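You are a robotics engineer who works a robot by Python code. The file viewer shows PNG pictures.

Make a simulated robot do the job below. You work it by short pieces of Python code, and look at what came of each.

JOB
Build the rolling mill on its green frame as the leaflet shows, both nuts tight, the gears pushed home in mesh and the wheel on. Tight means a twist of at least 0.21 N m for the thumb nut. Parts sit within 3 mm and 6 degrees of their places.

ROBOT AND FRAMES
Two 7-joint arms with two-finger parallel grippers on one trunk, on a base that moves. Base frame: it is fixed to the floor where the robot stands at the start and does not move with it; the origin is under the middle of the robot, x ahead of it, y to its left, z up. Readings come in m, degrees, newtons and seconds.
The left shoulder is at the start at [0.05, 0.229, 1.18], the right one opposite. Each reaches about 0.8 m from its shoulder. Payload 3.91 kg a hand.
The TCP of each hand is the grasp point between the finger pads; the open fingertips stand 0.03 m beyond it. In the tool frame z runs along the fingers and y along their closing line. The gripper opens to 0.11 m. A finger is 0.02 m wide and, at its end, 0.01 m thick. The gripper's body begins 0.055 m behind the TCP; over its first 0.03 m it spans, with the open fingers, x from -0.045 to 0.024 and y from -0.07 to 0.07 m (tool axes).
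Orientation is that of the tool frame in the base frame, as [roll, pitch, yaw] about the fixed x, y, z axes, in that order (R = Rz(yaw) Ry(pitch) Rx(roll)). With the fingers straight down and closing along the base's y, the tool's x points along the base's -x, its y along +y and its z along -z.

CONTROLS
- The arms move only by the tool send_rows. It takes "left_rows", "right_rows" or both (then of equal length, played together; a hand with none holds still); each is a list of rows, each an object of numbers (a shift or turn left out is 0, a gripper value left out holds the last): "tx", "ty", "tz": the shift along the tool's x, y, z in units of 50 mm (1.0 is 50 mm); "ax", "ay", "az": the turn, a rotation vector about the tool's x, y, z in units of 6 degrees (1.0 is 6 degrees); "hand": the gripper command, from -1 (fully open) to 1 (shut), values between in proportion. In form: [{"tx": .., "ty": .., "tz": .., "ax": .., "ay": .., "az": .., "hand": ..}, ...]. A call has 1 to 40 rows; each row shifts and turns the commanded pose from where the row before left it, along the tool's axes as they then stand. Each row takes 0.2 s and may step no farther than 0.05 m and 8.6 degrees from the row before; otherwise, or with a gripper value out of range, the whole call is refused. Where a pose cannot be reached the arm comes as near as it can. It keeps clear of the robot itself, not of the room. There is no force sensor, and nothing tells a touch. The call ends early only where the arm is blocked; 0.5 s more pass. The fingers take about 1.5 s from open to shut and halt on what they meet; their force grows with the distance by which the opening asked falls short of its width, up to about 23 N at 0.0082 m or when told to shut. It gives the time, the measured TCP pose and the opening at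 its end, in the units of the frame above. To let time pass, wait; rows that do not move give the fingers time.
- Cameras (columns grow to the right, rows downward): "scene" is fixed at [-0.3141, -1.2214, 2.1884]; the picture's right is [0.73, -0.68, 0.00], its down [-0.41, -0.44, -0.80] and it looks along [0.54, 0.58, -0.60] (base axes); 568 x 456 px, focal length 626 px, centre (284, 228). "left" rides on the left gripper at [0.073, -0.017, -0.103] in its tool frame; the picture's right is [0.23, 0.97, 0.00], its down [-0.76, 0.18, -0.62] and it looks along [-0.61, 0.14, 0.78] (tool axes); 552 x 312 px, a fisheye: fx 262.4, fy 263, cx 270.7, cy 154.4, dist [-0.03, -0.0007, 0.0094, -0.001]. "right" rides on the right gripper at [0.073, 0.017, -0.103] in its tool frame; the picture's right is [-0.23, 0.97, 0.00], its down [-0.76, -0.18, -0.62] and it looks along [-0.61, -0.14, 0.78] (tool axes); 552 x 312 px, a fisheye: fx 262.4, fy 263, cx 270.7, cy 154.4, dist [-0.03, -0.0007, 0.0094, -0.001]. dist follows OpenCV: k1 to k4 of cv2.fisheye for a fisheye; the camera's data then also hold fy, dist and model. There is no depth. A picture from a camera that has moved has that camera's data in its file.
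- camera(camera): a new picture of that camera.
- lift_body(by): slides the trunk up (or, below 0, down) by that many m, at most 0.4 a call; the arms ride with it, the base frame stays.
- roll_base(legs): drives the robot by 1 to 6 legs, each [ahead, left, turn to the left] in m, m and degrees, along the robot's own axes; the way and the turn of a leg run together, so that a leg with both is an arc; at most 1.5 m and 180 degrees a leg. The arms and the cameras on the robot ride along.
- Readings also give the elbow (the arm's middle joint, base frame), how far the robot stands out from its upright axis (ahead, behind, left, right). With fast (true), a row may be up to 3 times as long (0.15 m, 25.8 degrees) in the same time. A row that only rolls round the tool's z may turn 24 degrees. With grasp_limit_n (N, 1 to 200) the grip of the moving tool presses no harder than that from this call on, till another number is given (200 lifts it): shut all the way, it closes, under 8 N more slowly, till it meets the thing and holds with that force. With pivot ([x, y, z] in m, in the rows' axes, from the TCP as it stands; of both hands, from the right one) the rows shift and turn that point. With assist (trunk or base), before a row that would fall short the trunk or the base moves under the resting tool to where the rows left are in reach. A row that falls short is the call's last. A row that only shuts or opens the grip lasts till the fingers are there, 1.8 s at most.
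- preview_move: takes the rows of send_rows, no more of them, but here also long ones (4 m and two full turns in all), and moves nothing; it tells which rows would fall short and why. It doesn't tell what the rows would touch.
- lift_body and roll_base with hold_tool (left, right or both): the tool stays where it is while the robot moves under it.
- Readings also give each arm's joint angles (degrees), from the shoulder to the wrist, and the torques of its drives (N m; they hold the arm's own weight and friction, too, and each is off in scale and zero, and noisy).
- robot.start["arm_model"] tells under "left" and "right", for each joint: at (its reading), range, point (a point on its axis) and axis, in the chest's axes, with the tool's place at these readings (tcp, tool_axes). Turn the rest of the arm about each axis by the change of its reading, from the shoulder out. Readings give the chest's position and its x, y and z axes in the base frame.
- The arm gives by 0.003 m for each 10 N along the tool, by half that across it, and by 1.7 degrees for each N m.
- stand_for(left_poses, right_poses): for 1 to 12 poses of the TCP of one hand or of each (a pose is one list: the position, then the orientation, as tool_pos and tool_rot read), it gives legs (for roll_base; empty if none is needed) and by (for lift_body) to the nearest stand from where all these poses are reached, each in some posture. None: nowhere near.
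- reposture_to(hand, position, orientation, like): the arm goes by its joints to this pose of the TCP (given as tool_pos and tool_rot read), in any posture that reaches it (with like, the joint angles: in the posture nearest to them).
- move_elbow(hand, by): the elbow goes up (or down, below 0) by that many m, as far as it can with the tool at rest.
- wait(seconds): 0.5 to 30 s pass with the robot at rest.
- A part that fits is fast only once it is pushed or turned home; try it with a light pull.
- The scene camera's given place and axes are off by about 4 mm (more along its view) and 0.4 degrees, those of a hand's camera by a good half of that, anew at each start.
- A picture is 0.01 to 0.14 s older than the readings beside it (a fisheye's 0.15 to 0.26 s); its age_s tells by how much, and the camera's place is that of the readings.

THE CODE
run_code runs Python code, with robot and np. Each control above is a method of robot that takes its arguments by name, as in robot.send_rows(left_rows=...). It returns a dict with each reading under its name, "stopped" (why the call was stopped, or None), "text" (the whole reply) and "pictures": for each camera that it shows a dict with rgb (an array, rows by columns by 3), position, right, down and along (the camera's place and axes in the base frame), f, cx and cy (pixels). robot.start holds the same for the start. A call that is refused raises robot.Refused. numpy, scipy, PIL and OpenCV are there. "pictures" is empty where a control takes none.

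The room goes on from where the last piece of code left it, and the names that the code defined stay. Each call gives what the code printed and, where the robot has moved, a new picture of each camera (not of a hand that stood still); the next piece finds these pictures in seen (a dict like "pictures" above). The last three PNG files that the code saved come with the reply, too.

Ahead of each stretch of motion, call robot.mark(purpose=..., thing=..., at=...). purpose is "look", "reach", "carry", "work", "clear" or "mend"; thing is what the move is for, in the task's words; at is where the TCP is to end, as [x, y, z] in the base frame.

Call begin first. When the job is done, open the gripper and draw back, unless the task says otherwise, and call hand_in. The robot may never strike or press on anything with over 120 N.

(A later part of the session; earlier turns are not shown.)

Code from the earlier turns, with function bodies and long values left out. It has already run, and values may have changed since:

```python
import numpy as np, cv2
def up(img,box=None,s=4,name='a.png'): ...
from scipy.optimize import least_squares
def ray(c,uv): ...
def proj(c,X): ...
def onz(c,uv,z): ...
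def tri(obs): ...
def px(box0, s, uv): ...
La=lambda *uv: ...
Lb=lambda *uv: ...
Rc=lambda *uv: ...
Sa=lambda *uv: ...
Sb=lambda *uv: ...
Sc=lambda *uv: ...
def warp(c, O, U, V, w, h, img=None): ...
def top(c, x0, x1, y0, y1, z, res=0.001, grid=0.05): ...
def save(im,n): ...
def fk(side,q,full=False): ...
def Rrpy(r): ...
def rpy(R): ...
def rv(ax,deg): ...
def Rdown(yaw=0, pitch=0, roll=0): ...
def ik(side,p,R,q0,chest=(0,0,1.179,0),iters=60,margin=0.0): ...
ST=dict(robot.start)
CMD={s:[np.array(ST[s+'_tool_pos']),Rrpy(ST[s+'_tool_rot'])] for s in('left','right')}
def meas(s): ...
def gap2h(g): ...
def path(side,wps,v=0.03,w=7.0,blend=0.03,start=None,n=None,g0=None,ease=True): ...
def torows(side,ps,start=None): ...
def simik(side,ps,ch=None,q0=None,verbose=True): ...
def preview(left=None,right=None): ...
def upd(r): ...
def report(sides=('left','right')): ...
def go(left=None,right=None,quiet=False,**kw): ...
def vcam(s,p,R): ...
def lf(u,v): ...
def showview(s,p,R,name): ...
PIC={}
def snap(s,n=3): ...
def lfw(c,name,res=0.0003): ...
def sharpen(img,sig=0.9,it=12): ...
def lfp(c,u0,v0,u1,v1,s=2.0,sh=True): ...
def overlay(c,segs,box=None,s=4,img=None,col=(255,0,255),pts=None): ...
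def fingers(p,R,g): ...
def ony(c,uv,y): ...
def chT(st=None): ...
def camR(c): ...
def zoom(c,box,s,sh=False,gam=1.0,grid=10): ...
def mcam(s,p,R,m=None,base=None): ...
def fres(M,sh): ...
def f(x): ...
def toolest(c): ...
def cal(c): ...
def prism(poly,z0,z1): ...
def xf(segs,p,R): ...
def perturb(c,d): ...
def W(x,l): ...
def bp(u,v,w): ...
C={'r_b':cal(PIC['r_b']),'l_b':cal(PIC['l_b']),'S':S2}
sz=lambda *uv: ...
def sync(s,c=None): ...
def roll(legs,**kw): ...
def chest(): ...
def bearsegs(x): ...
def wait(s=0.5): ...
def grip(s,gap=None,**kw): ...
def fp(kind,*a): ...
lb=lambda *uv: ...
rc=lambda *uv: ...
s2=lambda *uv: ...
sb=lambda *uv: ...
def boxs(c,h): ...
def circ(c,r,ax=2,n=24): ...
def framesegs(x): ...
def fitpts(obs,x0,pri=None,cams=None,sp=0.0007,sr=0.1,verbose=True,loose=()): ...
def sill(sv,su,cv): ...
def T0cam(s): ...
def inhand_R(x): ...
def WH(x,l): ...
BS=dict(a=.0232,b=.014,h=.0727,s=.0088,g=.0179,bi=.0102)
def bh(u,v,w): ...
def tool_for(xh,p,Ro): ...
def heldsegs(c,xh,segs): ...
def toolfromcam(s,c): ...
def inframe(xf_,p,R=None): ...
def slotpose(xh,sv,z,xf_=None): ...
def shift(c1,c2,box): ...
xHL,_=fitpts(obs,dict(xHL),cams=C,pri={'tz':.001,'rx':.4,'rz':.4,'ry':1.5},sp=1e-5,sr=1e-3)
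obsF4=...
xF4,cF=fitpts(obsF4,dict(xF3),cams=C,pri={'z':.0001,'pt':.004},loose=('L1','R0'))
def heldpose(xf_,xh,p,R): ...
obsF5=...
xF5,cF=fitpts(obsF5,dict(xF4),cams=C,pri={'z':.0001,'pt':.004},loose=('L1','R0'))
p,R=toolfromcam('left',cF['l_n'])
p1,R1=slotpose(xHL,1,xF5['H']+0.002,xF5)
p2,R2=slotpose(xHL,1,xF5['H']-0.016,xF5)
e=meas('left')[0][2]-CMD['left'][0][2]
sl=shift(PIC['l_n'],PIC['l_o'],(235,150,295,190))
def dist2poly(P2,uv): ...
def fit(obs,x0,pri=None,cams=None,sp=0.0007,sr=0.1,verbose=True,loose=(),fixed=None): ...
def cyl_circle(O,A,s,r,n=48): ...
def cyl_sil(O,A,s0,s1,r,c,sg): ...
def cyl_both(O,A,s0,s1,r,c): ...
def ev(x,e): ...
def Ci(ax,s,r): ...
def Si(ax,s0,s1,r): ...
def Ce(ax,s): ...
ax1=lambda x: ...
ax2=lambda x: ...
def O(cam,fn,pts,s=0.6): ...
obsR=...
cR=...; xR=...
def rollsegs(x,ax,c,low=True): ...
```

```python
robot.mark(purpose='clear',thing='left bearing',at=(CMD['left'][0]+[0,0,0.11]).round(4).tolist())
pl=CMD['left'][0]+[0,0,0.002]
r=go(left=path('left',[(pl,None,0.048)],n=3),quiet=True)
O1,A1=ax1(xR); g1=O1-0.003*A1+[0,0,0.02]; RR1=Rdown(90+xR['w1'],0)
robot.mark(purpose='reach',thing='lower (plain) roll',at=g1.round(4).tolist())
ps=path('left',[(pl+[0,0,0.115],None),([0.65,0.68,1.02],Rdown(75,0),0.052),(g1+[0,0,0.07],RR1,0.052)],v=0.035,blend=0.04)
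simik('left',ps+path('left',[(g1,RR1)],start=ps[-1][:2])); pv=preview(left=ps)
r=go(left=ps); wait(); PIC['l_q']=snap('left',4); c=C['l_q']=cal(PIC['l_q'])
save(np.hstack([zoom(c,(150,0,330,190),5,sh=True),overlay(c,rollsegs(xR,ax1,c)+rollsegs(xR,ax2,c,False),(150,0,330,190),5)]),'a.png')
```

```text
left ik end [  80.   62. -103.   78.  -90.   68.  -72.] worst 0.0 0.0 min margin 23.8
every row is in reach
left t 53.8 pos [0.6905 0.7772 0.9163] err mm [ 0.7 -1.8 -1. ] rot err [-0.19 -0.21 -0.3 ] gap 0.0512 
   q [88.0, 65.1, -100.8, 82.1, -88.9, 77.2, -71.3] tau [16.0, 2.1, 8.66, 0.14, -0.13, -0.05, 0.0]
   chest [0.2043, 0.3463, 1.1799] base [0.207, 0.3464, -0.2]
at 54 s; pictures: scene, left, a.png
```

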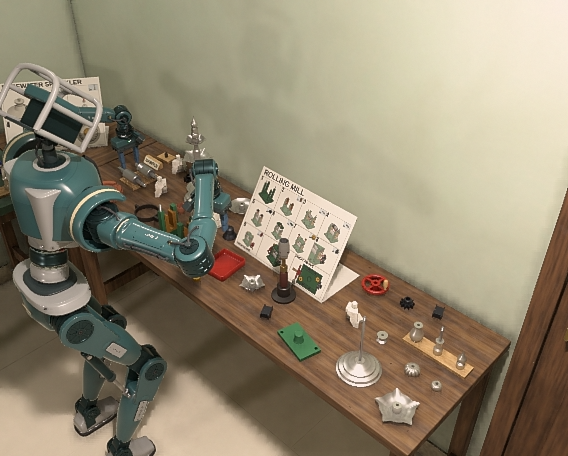

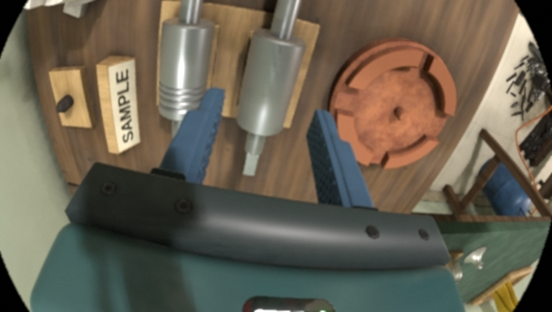

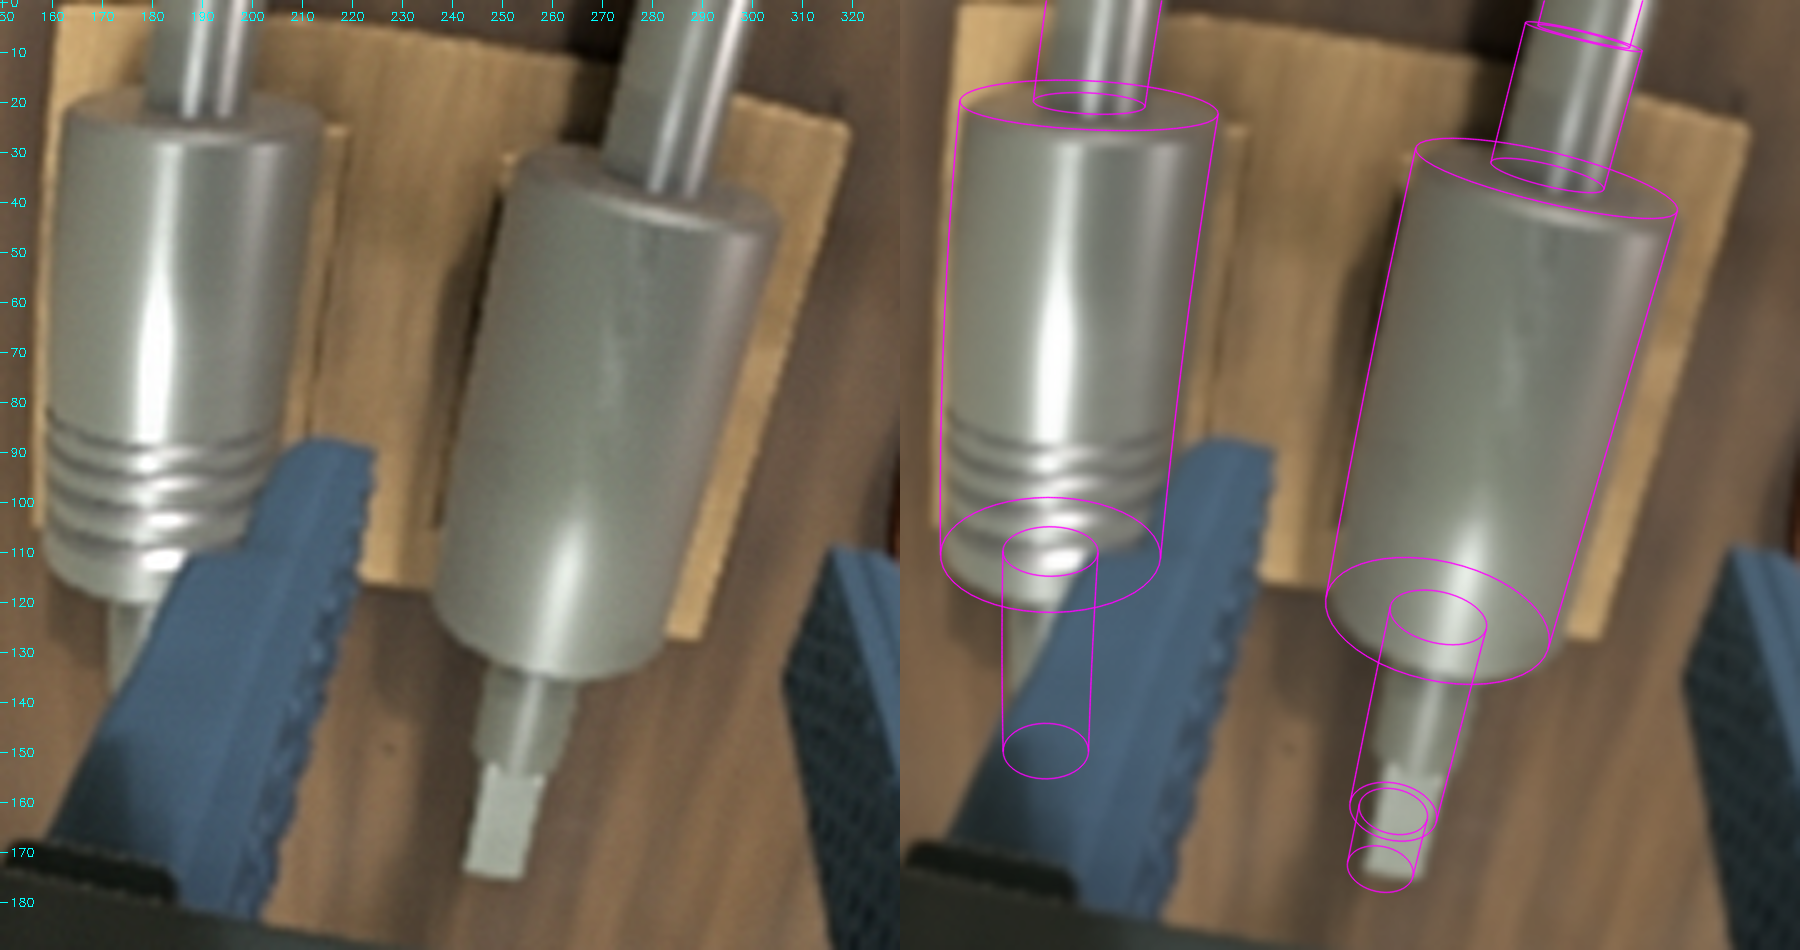

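```python
obsR=[o for o in obsR if o[2]!=(82,127) and not(o[2] in[(134,135.2),(74,184.3),(161.3,51.2),(88,77.3),(124,50.8),(43,73.8)])]
obsR+=O('l_h',Ci(ax2,'Lj','rj'),[(134,135.2)])+O('l_i',Ci(ax2,'Lj','rj'),[(74,184.3)])
obsR+=O('l_h',Ce(ax1,'-Le'),[(161.3,52)],1)+O('l_i',Ce(ax1,'-Le'),[(88.3,79.5)],1)
obsR+=O('l_q',Si(ax1,'-Lb','Lb','rb'),[(251.3,40),(244.3,77),(237.3,115),(303.8,50),(294.3,86),(284.3,123)])+O('l_q',Ci(ax1,'-Lb','rb'),[(260,28.5),(299,36.7)])+O('l_q',Ci(ax1,'Lb','rb'),[(243,129.5),(262,135.7),(275,134.3)])
obsR+=O('l_q',Si(ax1,'-Lj','-Lb','rj'),[(271,25),(274,8),(295,22),(298.5,5)])+O('l_q',Si(ax1,'Lb','Lj','rj'),[(245.6,140),(244.2,147),(264.5,141),(262.3,151)])
def sq(ax,s,a,b): return lambda x,c:ax(x)[0]+ev(x,s)*ax(x)[1]+a*x['hq']*np.cross(ax(x)[1],[0,0,1])+b*x['hq']*np.array([0,0,1])
obsR+=[('l_q',sq(ax1,'Lw',1,1),(242,174.2)),('l_q',sq(ax1,'Lw',-1,1),(254,175.5)),('l_q',sq(ax1,'Lj',1,1),(246.3,152.3)),('l_q',sq(ax1,'Lj',-1,1),(258.5,154.5))]
obsR+=O('l_q',Si(ax2,'-Lb','Lb','rb'),[(161.3,30),(159,60),(157.8,100),(213,30),(209.5,55),(205.3,84)])+O('l_q',Ci(ax2,'-Lb','rb'),[(172,17.5),(205,18.5)])+O('l_q',Ci(ax2,'Lb','rb'),[(163,116),(172,120)])
x0=dict(xR); x0.update(Lj=.068,Le=.092,hq=.0055); x0.pop('Lj2')
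xR2,cR=fit(obsR,x0); xR2['Lj2']=xR2['Lj']
save(np.hstack([overlay(cR['l_q'],rollsegs(xR2,ax1,cR['l_q'])+rollsegs(xR2,ax2,cR['l_q'],False),(150,0,330,190),5),overlay(cR['l_i'],rollsegs(xR2,ax1,cR['l_i'])+rollsegs(xR2,ax2,cR['l_i'],False),(25,70,140,189),8)[:950]]),'a.png')
CMD['left']=list(toolfromcam('left',cR['l_q']))
O1,A1=ax1(xR2); g1=O1-0.002*A1+[0,0,0.018]; RR1=Rdown(90+xR2['w1'],0); print(g1,CMD['left'][0])
r=go(left=path('left',[(g1+[0,0,0.035],RR1,0.05),(g1,RR1,0.05)],v=0.018,blend=0.015)); PIC['l_r']=snap('left',2)
```

```text
x1 0.6894±0.0006, y1 0.7821±0.0009, z1 0.8264±0.0011, w1 2.4430±0.1448, x2 0.7578±0.0009, y2 0.7852±0.0010, w2 2.0226±0.3926, Lb 0.0382±0.0003, rb 0.0195±0.0002, rj 0.0083±0.0002, re 0.0068±0.0003, Lj 0.0683±0.0006, Le 0.0911±0.0008, Lw 0.0948±0.0008, hq 0.0056±0.0003
res rms 0.75 big [('l_h', (156, 87), np.float64(2.2)), ('l_h', (120, 85), np.float64(2.3)), ('l_q', (284.3, 123), np.float64(2.2))]
   [('l_h', [0.2, 0.2, -0.2], [-0.04, -0.01, 0.05]), ('l_i', [-0.1, -0.1, 0.2], [-0.0, -0.02, -0.03]), ('l_m', [-0.6, 0.2, -0.1], [0.01, 0.08, 0.11]), ('l_q', [0.7, -0.1, 0.4], [0.01, -0.05, -0.03]), ('r_h', [-0.1, -0.2, -0.3], [-0.1, 0.03, -0.0])]
[0.68947329 0.78014067 0.84440152] [0.6907641  0.77769181 0.91576234]
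left t 55.8 pos [0.6891 0.7801 0.8438] err mm [-0.4 -0.  -0.6] rot err [-0.2  -0.01  0.16] gap 0.0502 
   q [79.5, 61.9, -102.1, 76.8, -89.9, 68.1, -71.8] tau [16.25, 3.05, 8.08, 0.39, 0.12, 0.06, 0.06]
   chest [0.2043, 0.3464, 1.1799] base [0.207, 0.3463, -0.2]
at 56 s; pictures: scene, left, a.png
```

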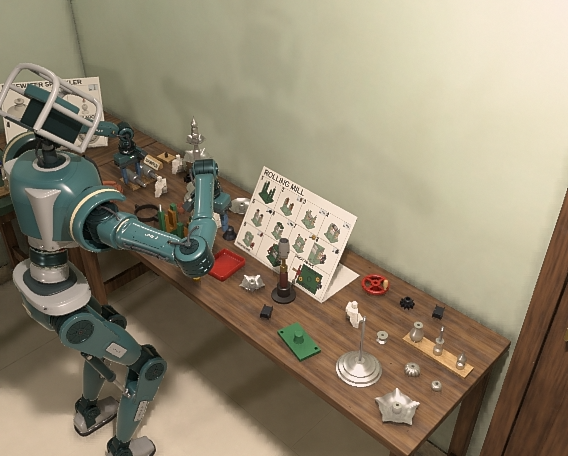

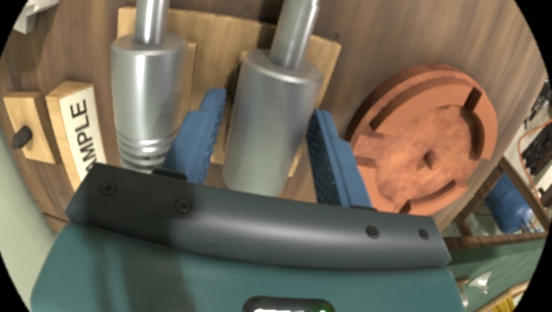

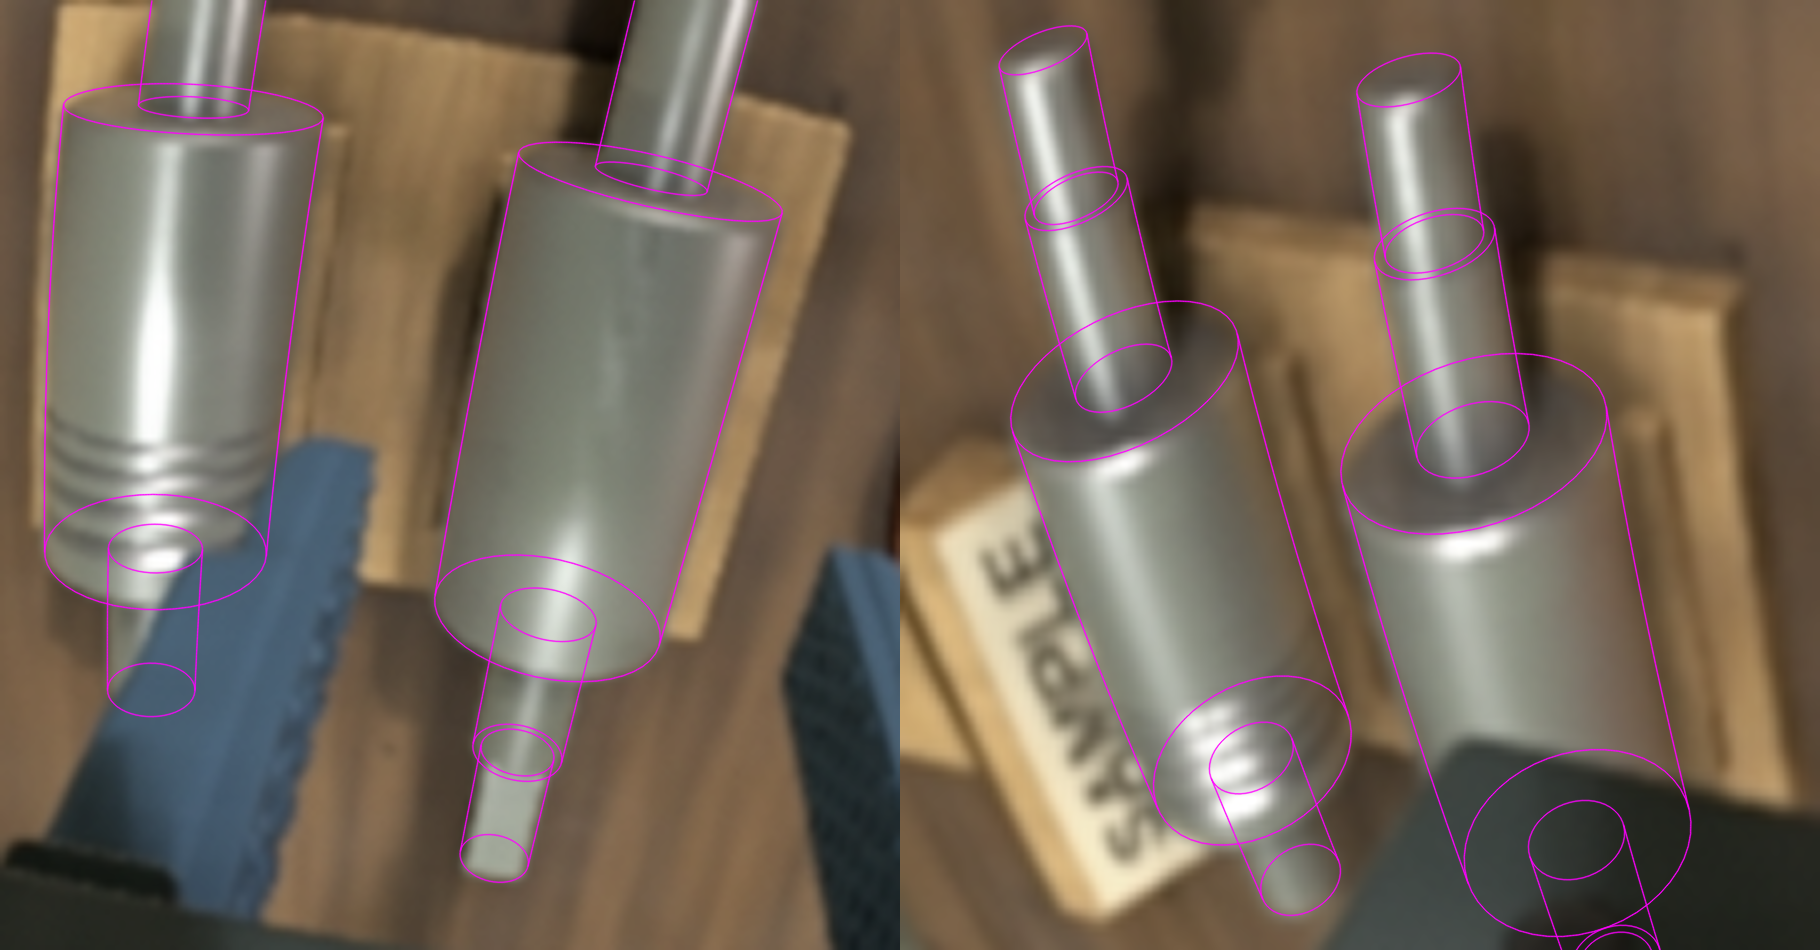

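```python
r=grip('left'); PIC['l_s']=snap('left',3)
if abs(ST['left_finger_gap']-0.038)<0.003:
    FR=lambda l,xf_=None:W(xF5 if xf_ is None else xf_,l)
    RRF=Rdown(90+xF5['yaw'],0); pH=FR([0,-0.002,0.195+0.018])
    robot.mark(purpose='carry',thing='lower roll into the bearings',at=FR([0,-0.002,0.083]).round(4).tolist())
    ps=path('left',[(CMD['left'][0]+[0,0,0.12],None),([0.63,0.60,1.03],RRF),(pH+[0,0.0,0.015],RRF),(pH,RRF)],v=0.03,blend=0.045)
    simik('left',ps); pv=preview(left=ps)
    r=go(left=ps); wait(); PIC['l_t']=snap('left',4); c=C['l_t']=cal(PIC['l_t'])
    print(shift(PIC['l_s'],PIC['l_t'],(250,50,315,110)))
    save(np.hstack([zoom(PIC['l_s'],(200,0,350,200),4,sh=True),zoom(c,(200,0,350,200),4,sh=True),overlay(c,framesegs(xF5),(200,0,350,200),4)]),'a.png')
```

```text
left t 56.8 pos [0.6893 0.7801 0.8439] err mm [-0.2 -0.  -0.5] rot err [-0.2  -0.11  0.16] gap 0.0434 
   q [79.5, 61.9, -102.1, 76.8, -89.9, 68.1, -71.8] tau [16.2, 2.74, 8.09, 0.35, 0.03, 0.14, 0.1]
   chest [0.2043, 0.3463, 1.1799] base [0.207, 0.3463, -0.2]
at 57 s; pictures: scene, left
```

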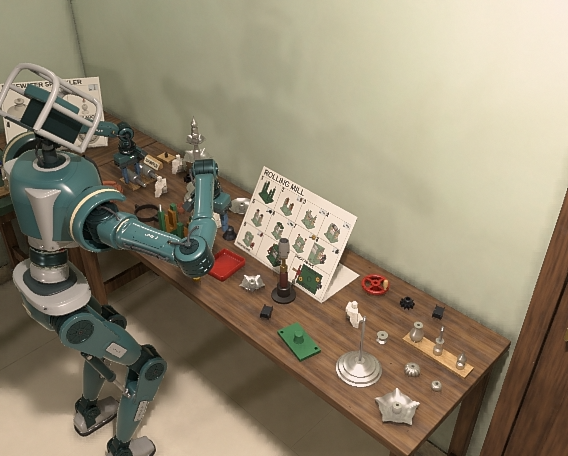

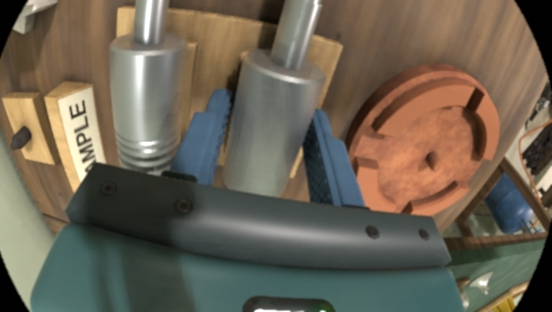

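```python
wait(); print(ST['left_finger_gap']); PIC['l_s']=snap('left',5); c=C['l_s']=cal(PIC['l_s'])
save(np.hstack([zoom(c,(180,25,350,200),5,sh=True),overlay(c,rollsegs(xR2,ax1,c)+fingers(*c['T'],ST['left_finger_gap']),(180,25,350,200),5)]),'a.png')
print(tri([(cR['l_q'],(219.3,24.5)),(c,(197,43.5))]),tri([(cR['l_q'],(250,30.3)),(c,(241,50.5))]), tri([(cR['l_q'],(320,25)),(c,(342,45))]))
```

```text
0.0434
(array([0.738 , 0.7514, 0.8039]), array([ 0.86,  1.05, -0.61, -0.71])) (array([0.7127, 0.7506, 0.8035]), array([ 0.75,  0.3 , -0.51, -0.21])) (array([0.6615, 0.73  , 0.8085]), array([-0.02,  0.03,  0.02, -0.02]))
at 57 s; pictures: scene, a.png
```

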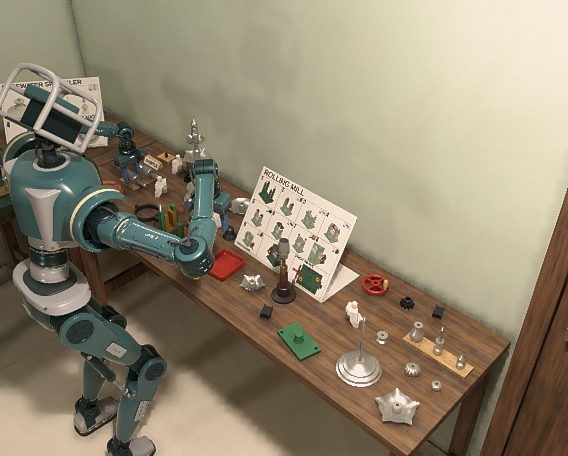

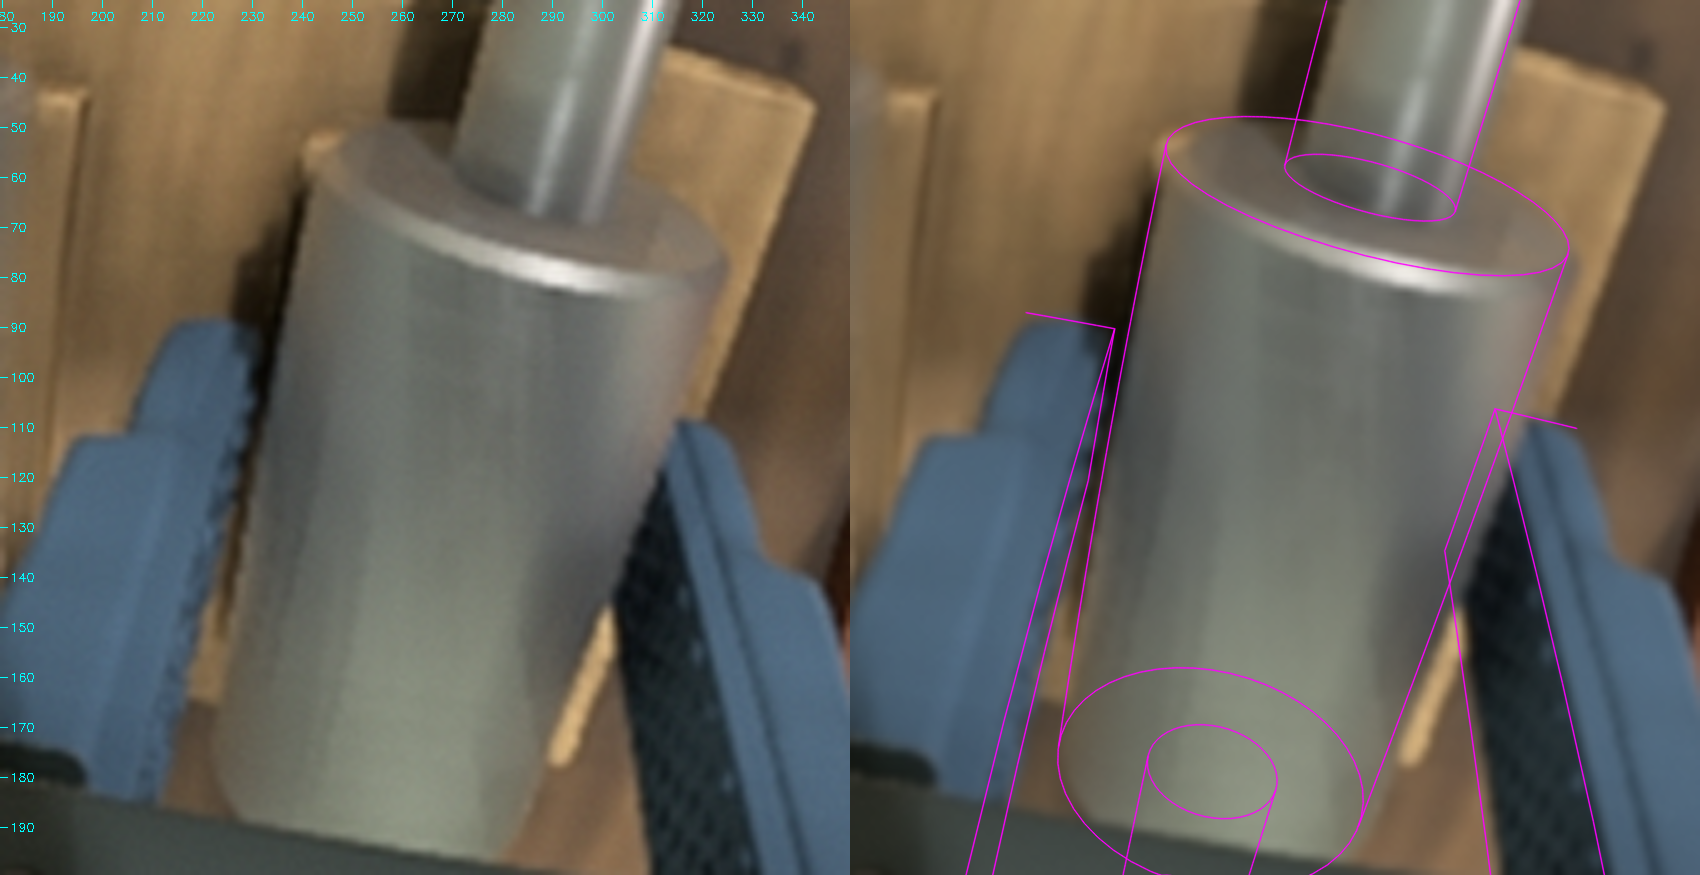

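```python
print(tri([(cR['l_q'],(218.8,24.8)),(c,(196,43.5)),(cR['l_i'],(73.5,113.5))]))
print(tri([(cR['l_q'],(320,25)),(c,(342,45)),(cR['l_i'],(127,108.3)),(cR['l_h'],(184.7,72.5))]))
print(tri([(cR['l_i'],(119.5,122)),(cR['l_m'],(440,147.5)),(cR['r_h'],(500,47))]))
save(np.hstack([zoom(PIC['l_k'],(0,95,120,220),7,sh=True),zoom(PIC['l_s'],(100,0,220,125),7,sh=True)]),'a.png')
```

```text
(array([0.7374, 0.7501, 0.8093]), array([ 1.12,  0.56, -0.79, -0.27,  0.01, -0.24]))
(array([0.6607, 0.7305, 0.8062]), array([ 0.26,  0.39, -0.01,  0.2 , -0.14, -0.53, -0.57, -0.44]))
(array([0.6741, 0.7548, 0.8019]), array([ 0.24, -0.16,  0.72,  0.04, -0.51,  0.73]))
at 57 s; pictures: a.png
```

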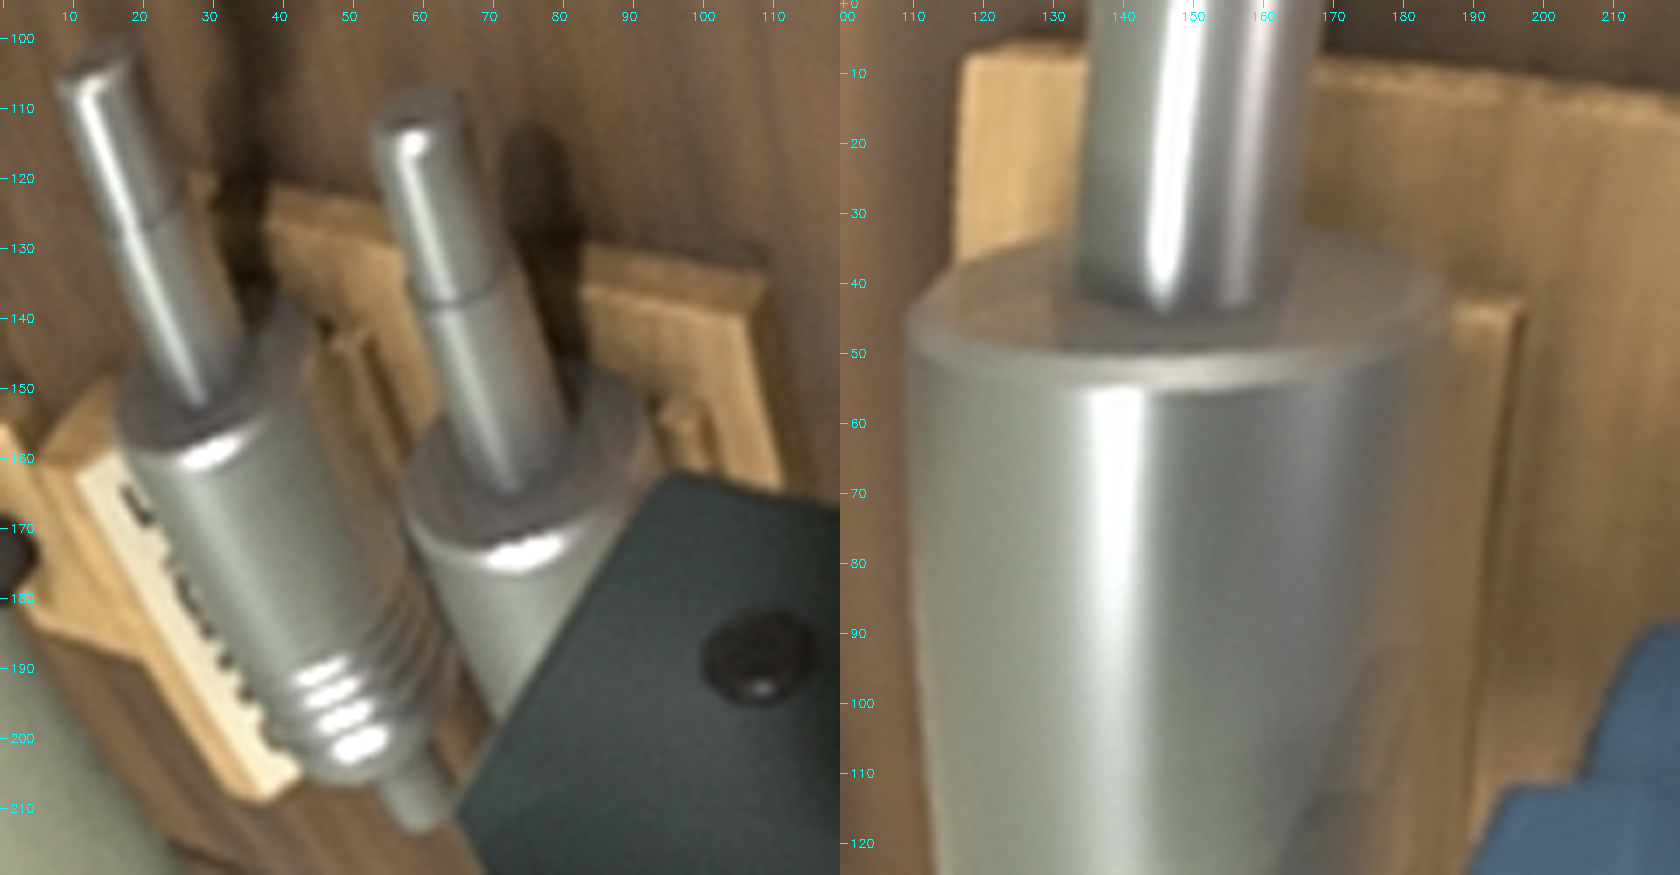

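```python
robot.mark(purpose='mend',thing='lower roll: grip above the cradle rails',at=(CMD['left'][0]+[0,0,0.004]).round(4).tolist())
r=grip('left',0.049,quiet=True)
r=go(left=path('left',[(CMD['left'][0]+[0,0,0.004],None)],n=2),quiet=True)
r=grip('left'); PIC['l_s']=snap('left',3)
```

```text
left t 59.7 pos [0.6882 0.7805 0.8488] err mm [-1.3  0.4  0.4] rot err [-0.19 -0.11  0.66] gap 0.0398 
   q [79.9, 62.2, -101.9, 77.5, -90.0, 68.6, -71.0] tau [16.12, 2.84, 8.29, 0.61, 0.13, 0.1, 0.05]
   chest [0.2043, 0.3464, 1.1799] base [0.207, 0.3463, -0.2]
at 60 s; pictures: scene, left
```

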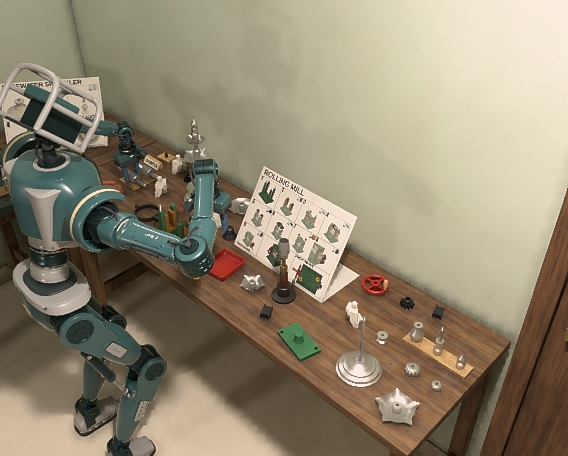

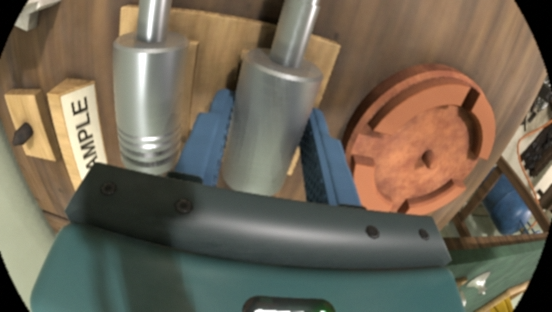

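```python
FR=lambda l,xf_=None:W(xF5 if xf_ is None else xf_,l)
RRF=Rdown(90+xF5['yaw'],0); pH=FR([0,-0.002,0.19+0.021])
robot.mark(purpose='carry',thing='lower roll into the bearings',at=FR([0,-0.002,0.086]).round(4).tolist())
r=go(left=path('left',[(CMD['left'][0]+[0,0,0.04],RRF)],v=0.02),quiet=True); PIC['l_s2']=snap('left',2)
sl=shift(PIC['l_s'],PIC['l_s2'],(255,52,312,95)); print(sl,ST['left_finger_gap'],ST['left_joint torques'])
if np.abs(sl[0]).max()<2 and ST['left_finger_gap']>0.038:
    ps=path('left',[(CMD['left'][0]+[0,0,0.09],None),([0.63,0.62,1.03],RRF),(pH+[0,0.0,0.015],RRF),(pH,RRF)],v=0.03,blend=0.045)
    simik('left',ps); pv=preview(left=ps)
    r=go(left=ps); wait(); PIC['l_t']=snap('left',4); c=C['l_t']=cal(PIC['l_t'])
    print(shift(PIC['l_s'],PIC['l_t'],(255,52,312,95)))
    save(np.hstack([zoom(c,(200,0,350,200),6,sh=True),overlay(c,framesegs(xF5),(200,0,350,200),6)]),'a.png')
```

```text
(array([-0.08,  0.04]), 0.96) 0.0397 [20.83, 1.46, 12.43, -0.56, 0.17, 0.07, 0.02]
left ik end [ 99.  11. -96.  98. -82.  85.   0.] worst 0.0 0.0 min margin 24.2
every row is in reach
left t 65.8 pos [0.6001 0.313  1.0102] err mm [3.5 0.2 0.7] rot err [-0.22  0.29  0.55] gap 0.0397 
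   q [98.3, 10.6, -95.0, 97.3, -82.1, 85.4, 0.3] tau [22.33, 2.13, 13.12, -0.62, -0.02, 0.04, 0.12]
   chest [0.205, 0.3453, 1.1785] base [0.207, 0.3464, -0.2]
(array([8.26, 1.99]), 0.664)
at 66 s; pictures: scene, left, a.png
```

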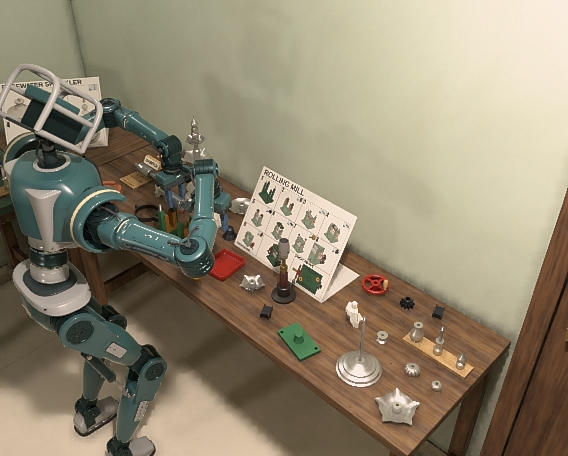

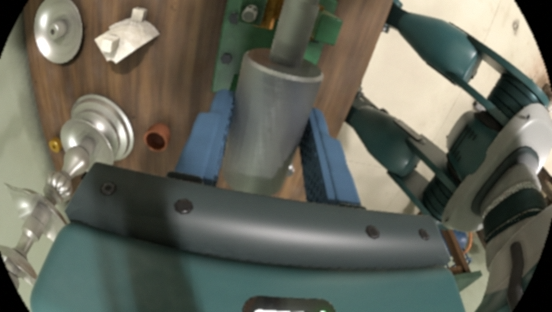

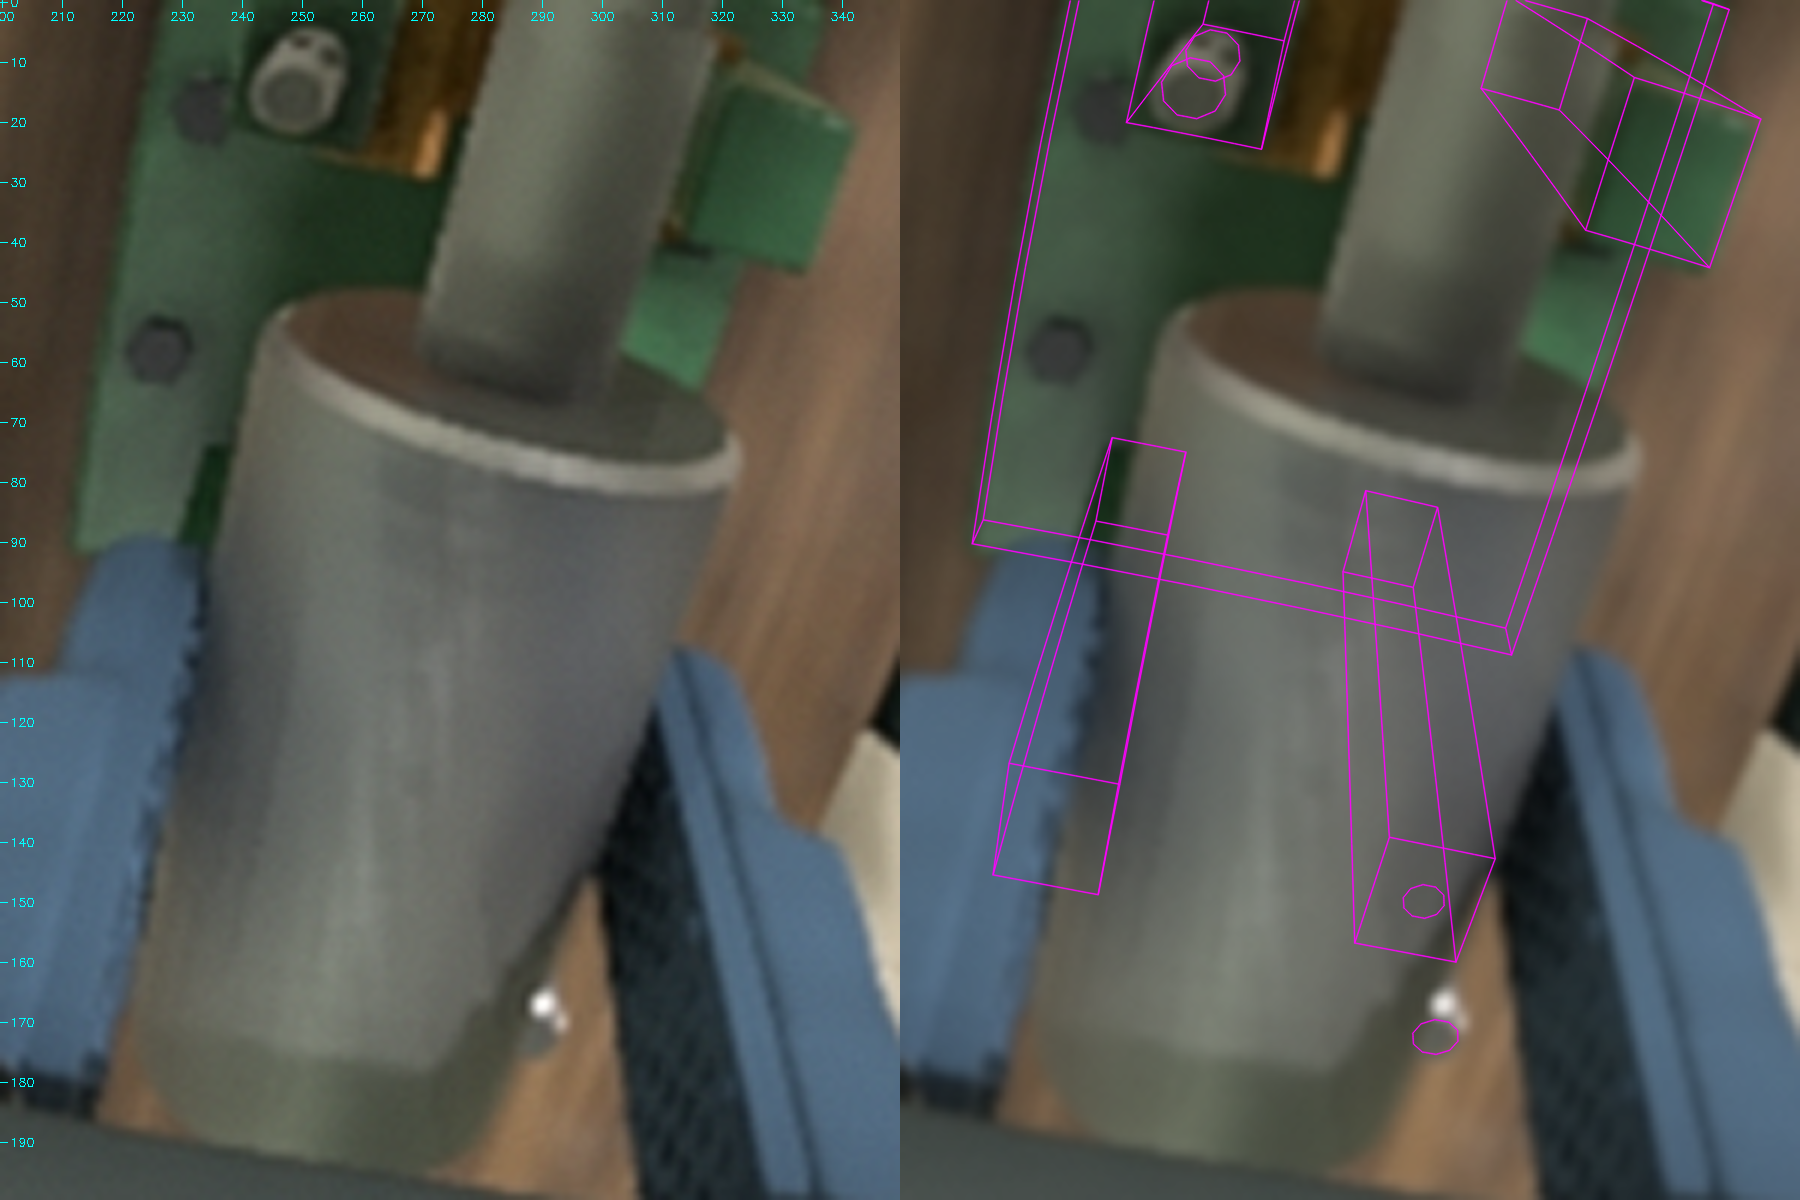

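```python
def axH(x):
    R=inhand_R(dict(rx=0,ry=x['ry'],rz=x['rz'])); return np.array([x['tx'],x['ty'],x['tz']]),R@np.array([1.,0,0])
obsH=O('TL',Si(axH,'-Lb','Lb','rb'),[(242.8,58),(238,78),(222,165),(318.7,88),(306,124),(293.3,155),(284,181)])+O('TL',Ci(axH,'-Lb','rb-ch'),[(248.5,56),(262,66),(280,73),(300,76.3),(317,75.5)])+O('TL',Ci(axH,'-Lb+ch','rb'),[(252,64.5),(270,73.3),(290,79.7),(310,82)])+O('TL',Ci(axH,'Lb-ch','rb'),[(226,184),(276,192)],1)+O('TL',Si(axH,'-Lj','-Lb','rj'),[(270,53),(276,28),(282.5,3),(303,55),(311,29),(318.5,5)])+O('TL',Ci(axH,'-Lb','rb-ch'),[(262,47.8),(312,63.3)],1)
xHR,_=fit(obsH,dict(tx=-.002,ty=0,tz=.021,ry=0,rz=0,Lb=.038,ch=.0015,rj=.0083,rb=.02,Lj=.068),pri={'tz':.0015,'Lb':.0006,'rz':.5,'ty':.0005},fixed={'rb':.02,'Lj':.068})
obsF6=obsF5+[('l_t',fp('post',-1,-1,-1,-1),(342.2,20.3)),('l_t',fp('post',-1,-1,1,-1),(321.3,13.6)),('l_t',fp('post',-1,-1,-1,1),(333.7,45.3)),('l_t',fp('post',-1,-1,1,1),(313.6,39.5),1),
('l_t',fp('post',1,-1,1,1),(238,21),1),('l_t',fp('post',1,-1,-1,1),(259.5,25),1),('l_t',fp('stud',1),(248.3,15.5)),('l_t',fp('stud',-1),(288.8,172.3)),('l_t',fp('plate',1,1),(211.8,91))]
xF6,cF=fit(obsF6,dict(xF5),pri={'pt':.004},loose=('L1','R0'),fixed={'z':.7985})
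p,R=toolfromcam('left',cF['l_t'])
def rollinframe(xf_,xh,p,R):
    o,a=axH(xh); Rz=rv([0,0,1],xf_['yaw']); A=Rz.T@R@a; print('roll centre mm',(inframe(xf_,p+R@o)*1000).round(1),'yaw off',np.degrees(-A[0]).round(2),'left end up deg',np.degrees(A[2]).round(2))
rollinframe(xF6,xHR,p,R); CMD['left']=[p,R]
def rollpose(xh,z,xf_,du=0,dv=0):
    return tool_for(dict(tx=xh['tx'],ty=xh['ty'],tz=xh['tz'],rx=0,ry=xh['ry'],rz=xh['rz']),W(xf_,[du,dv,z]),rv([0,0,1],xf_['yaw']+90))
print(rollpose(xHR,.143,xF6)[0],rpy(rollpose(xHR,.143,xF6)[1]))
c=cF['l_t']; o,a=axH(xHR); axw=lambda x:(p+R@o,R@a); xx=dict(xR2); xx.update(xHR)
save(overlay(c,framesegs(xF6)+rollsegs(xx,axw,c),(200,0,350,200),6),'a.png')
```

```text
tx -0.0030±0.0006, ty 0.0002±0.0001, tz 0.0217±0.0006, ry -0.3941±0.6070, rz -0.5009±0.1663, Lb 0.0382±0.0005, ch 0.0015±0.0001, rj 0.0078±0.0001
res rms 0.71 big []
   [('TL', [-0.0, -0.0, -0.0], [0.0, -0.0, -0.0])]
x 0.5964±0.0005, y 0.3150±0.0004, yaw 3.4667±0.0861, pa 0.0588±0.0005, pb 0.0730±0.0006, pt 0.0128±0.0016, U 0.0263±0.0001, V 0.0529±0.0002, pu 0.0076±0.0001, pv 0.0095±0.0001, H 0.1359±0.0009, Hs 0.1642±0.0009, hs 0.0445±0.0016
res rms 0.55 big []
   [('L1', [1.0, 0.8, 0.3], [0.07, -0.01, -0.16]), ('R0', [3.0, 2.6, 0.4], [0.04, -0.05, -0.05]), ('S', [-0.3, 0.5, 0.8], [0.18, -0.07, 0.14]), ('l_m', [-0.1, 0.0, 0.3], [-0.01, 0.02, -0.02]), ('l_n', [0.5, -0.2, 0.0], [-0.01, -0.05, 0.0]), ('l_t', [0.0, -0.5, 0.5], [-0.03, 0.0, -0.01]), ('r_h', [-0.3, -0.0, -0.4], [-0.05, 0.07, 0.04]), ('r_i', [-0.2, 0.6, -0.9], [0.01, -0.0, 0.03])]
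roll centre mm [  3.6  -0.5 190.3] yaw off -0.08 left end up deg 0.2
[0.59678009 0.31217171 0.96322401] [179.99655456  -0.39407611 -86.03241625]
at 66 s; pictures: a.png
```

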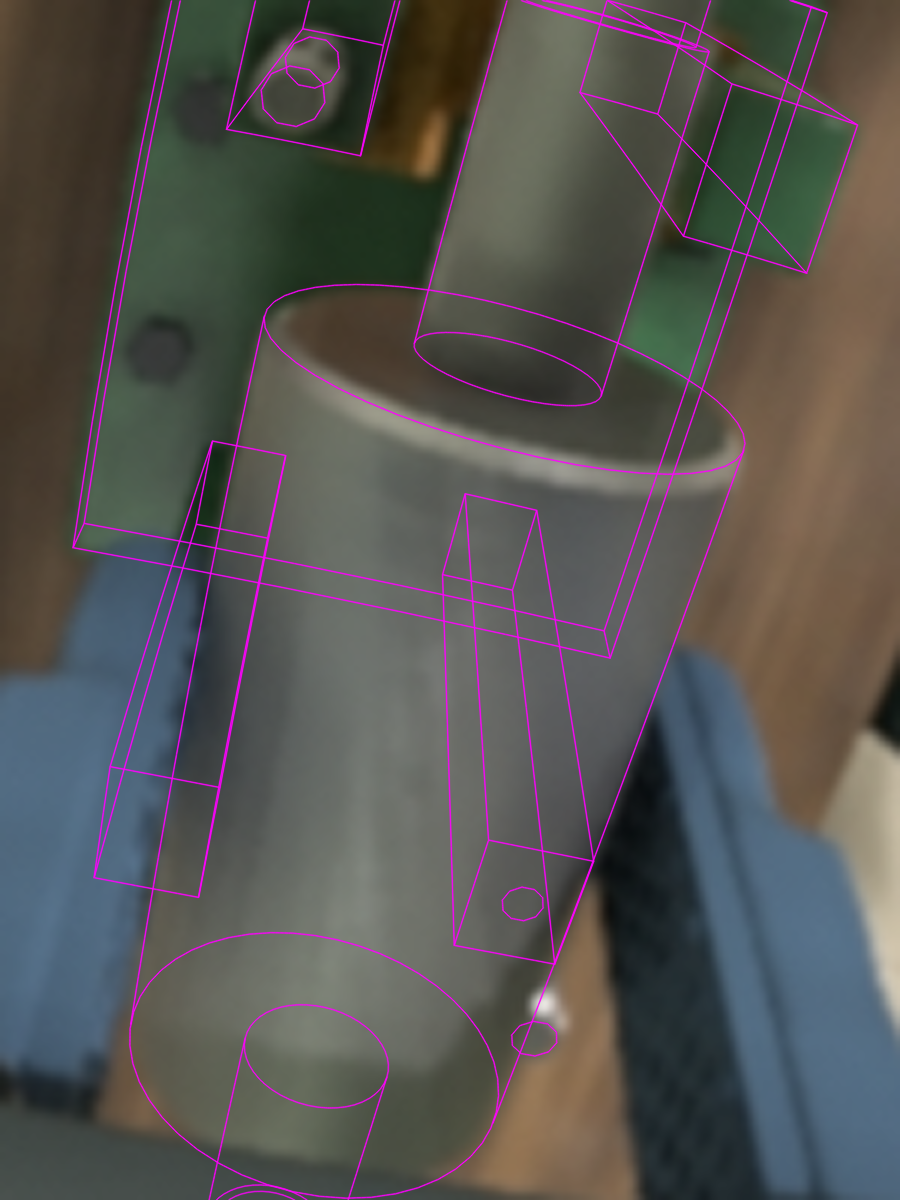

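```python
p1,R1=rollpose(xHR,.170,xF6); p2,R2=rollpose(xHR,.139,xF6)
r=go(left=path('left',[(p1,R1),(p2,R2)],v=0.014,blend=0.008)); wait()
PIC['l_u']=snap('left',4); c=C['l_u']=cal(PIC['l_u']); PIC['r_u']=snap('right',4)
def bearin(xf_,sv,z=0.0445): return xf(bearsegs(BS),W(xf_,[0,sv*xf_['V'],z]),rv([0,0,1],xf_['yaw']))
save(np.hstack([zoom(c,(210,0,370,110),6,sh=True,gam=.8),overlay(c,framesegs(xF6)+bearin(xF6,-1),(210,0,370,110),6)]),'a.png')
save(zoom(PIC['r_u'],(380,20,540,180),7,sh=True,gam=.8),'b.png')
```

```text
left t 67.8 pos [0.5972 0.3121 0.9604] err mm [ 0.4 -0.1  1.2] rot err [ 0.17  0.31 -0.07] gap 0.0397 
   q [93.6, 10.3, -99.0, 97.8, -87.4, 81.0, 1.3] tau [22.56, 1.66, 13.04, -0.04, -0.08, 0.06, 0.08]
   chest [0.2039, 0.3467, 1.1792] base [0.207, 0.3463, -0.2]
at 68 s; pictures: scene, left, a.png, b.png
```

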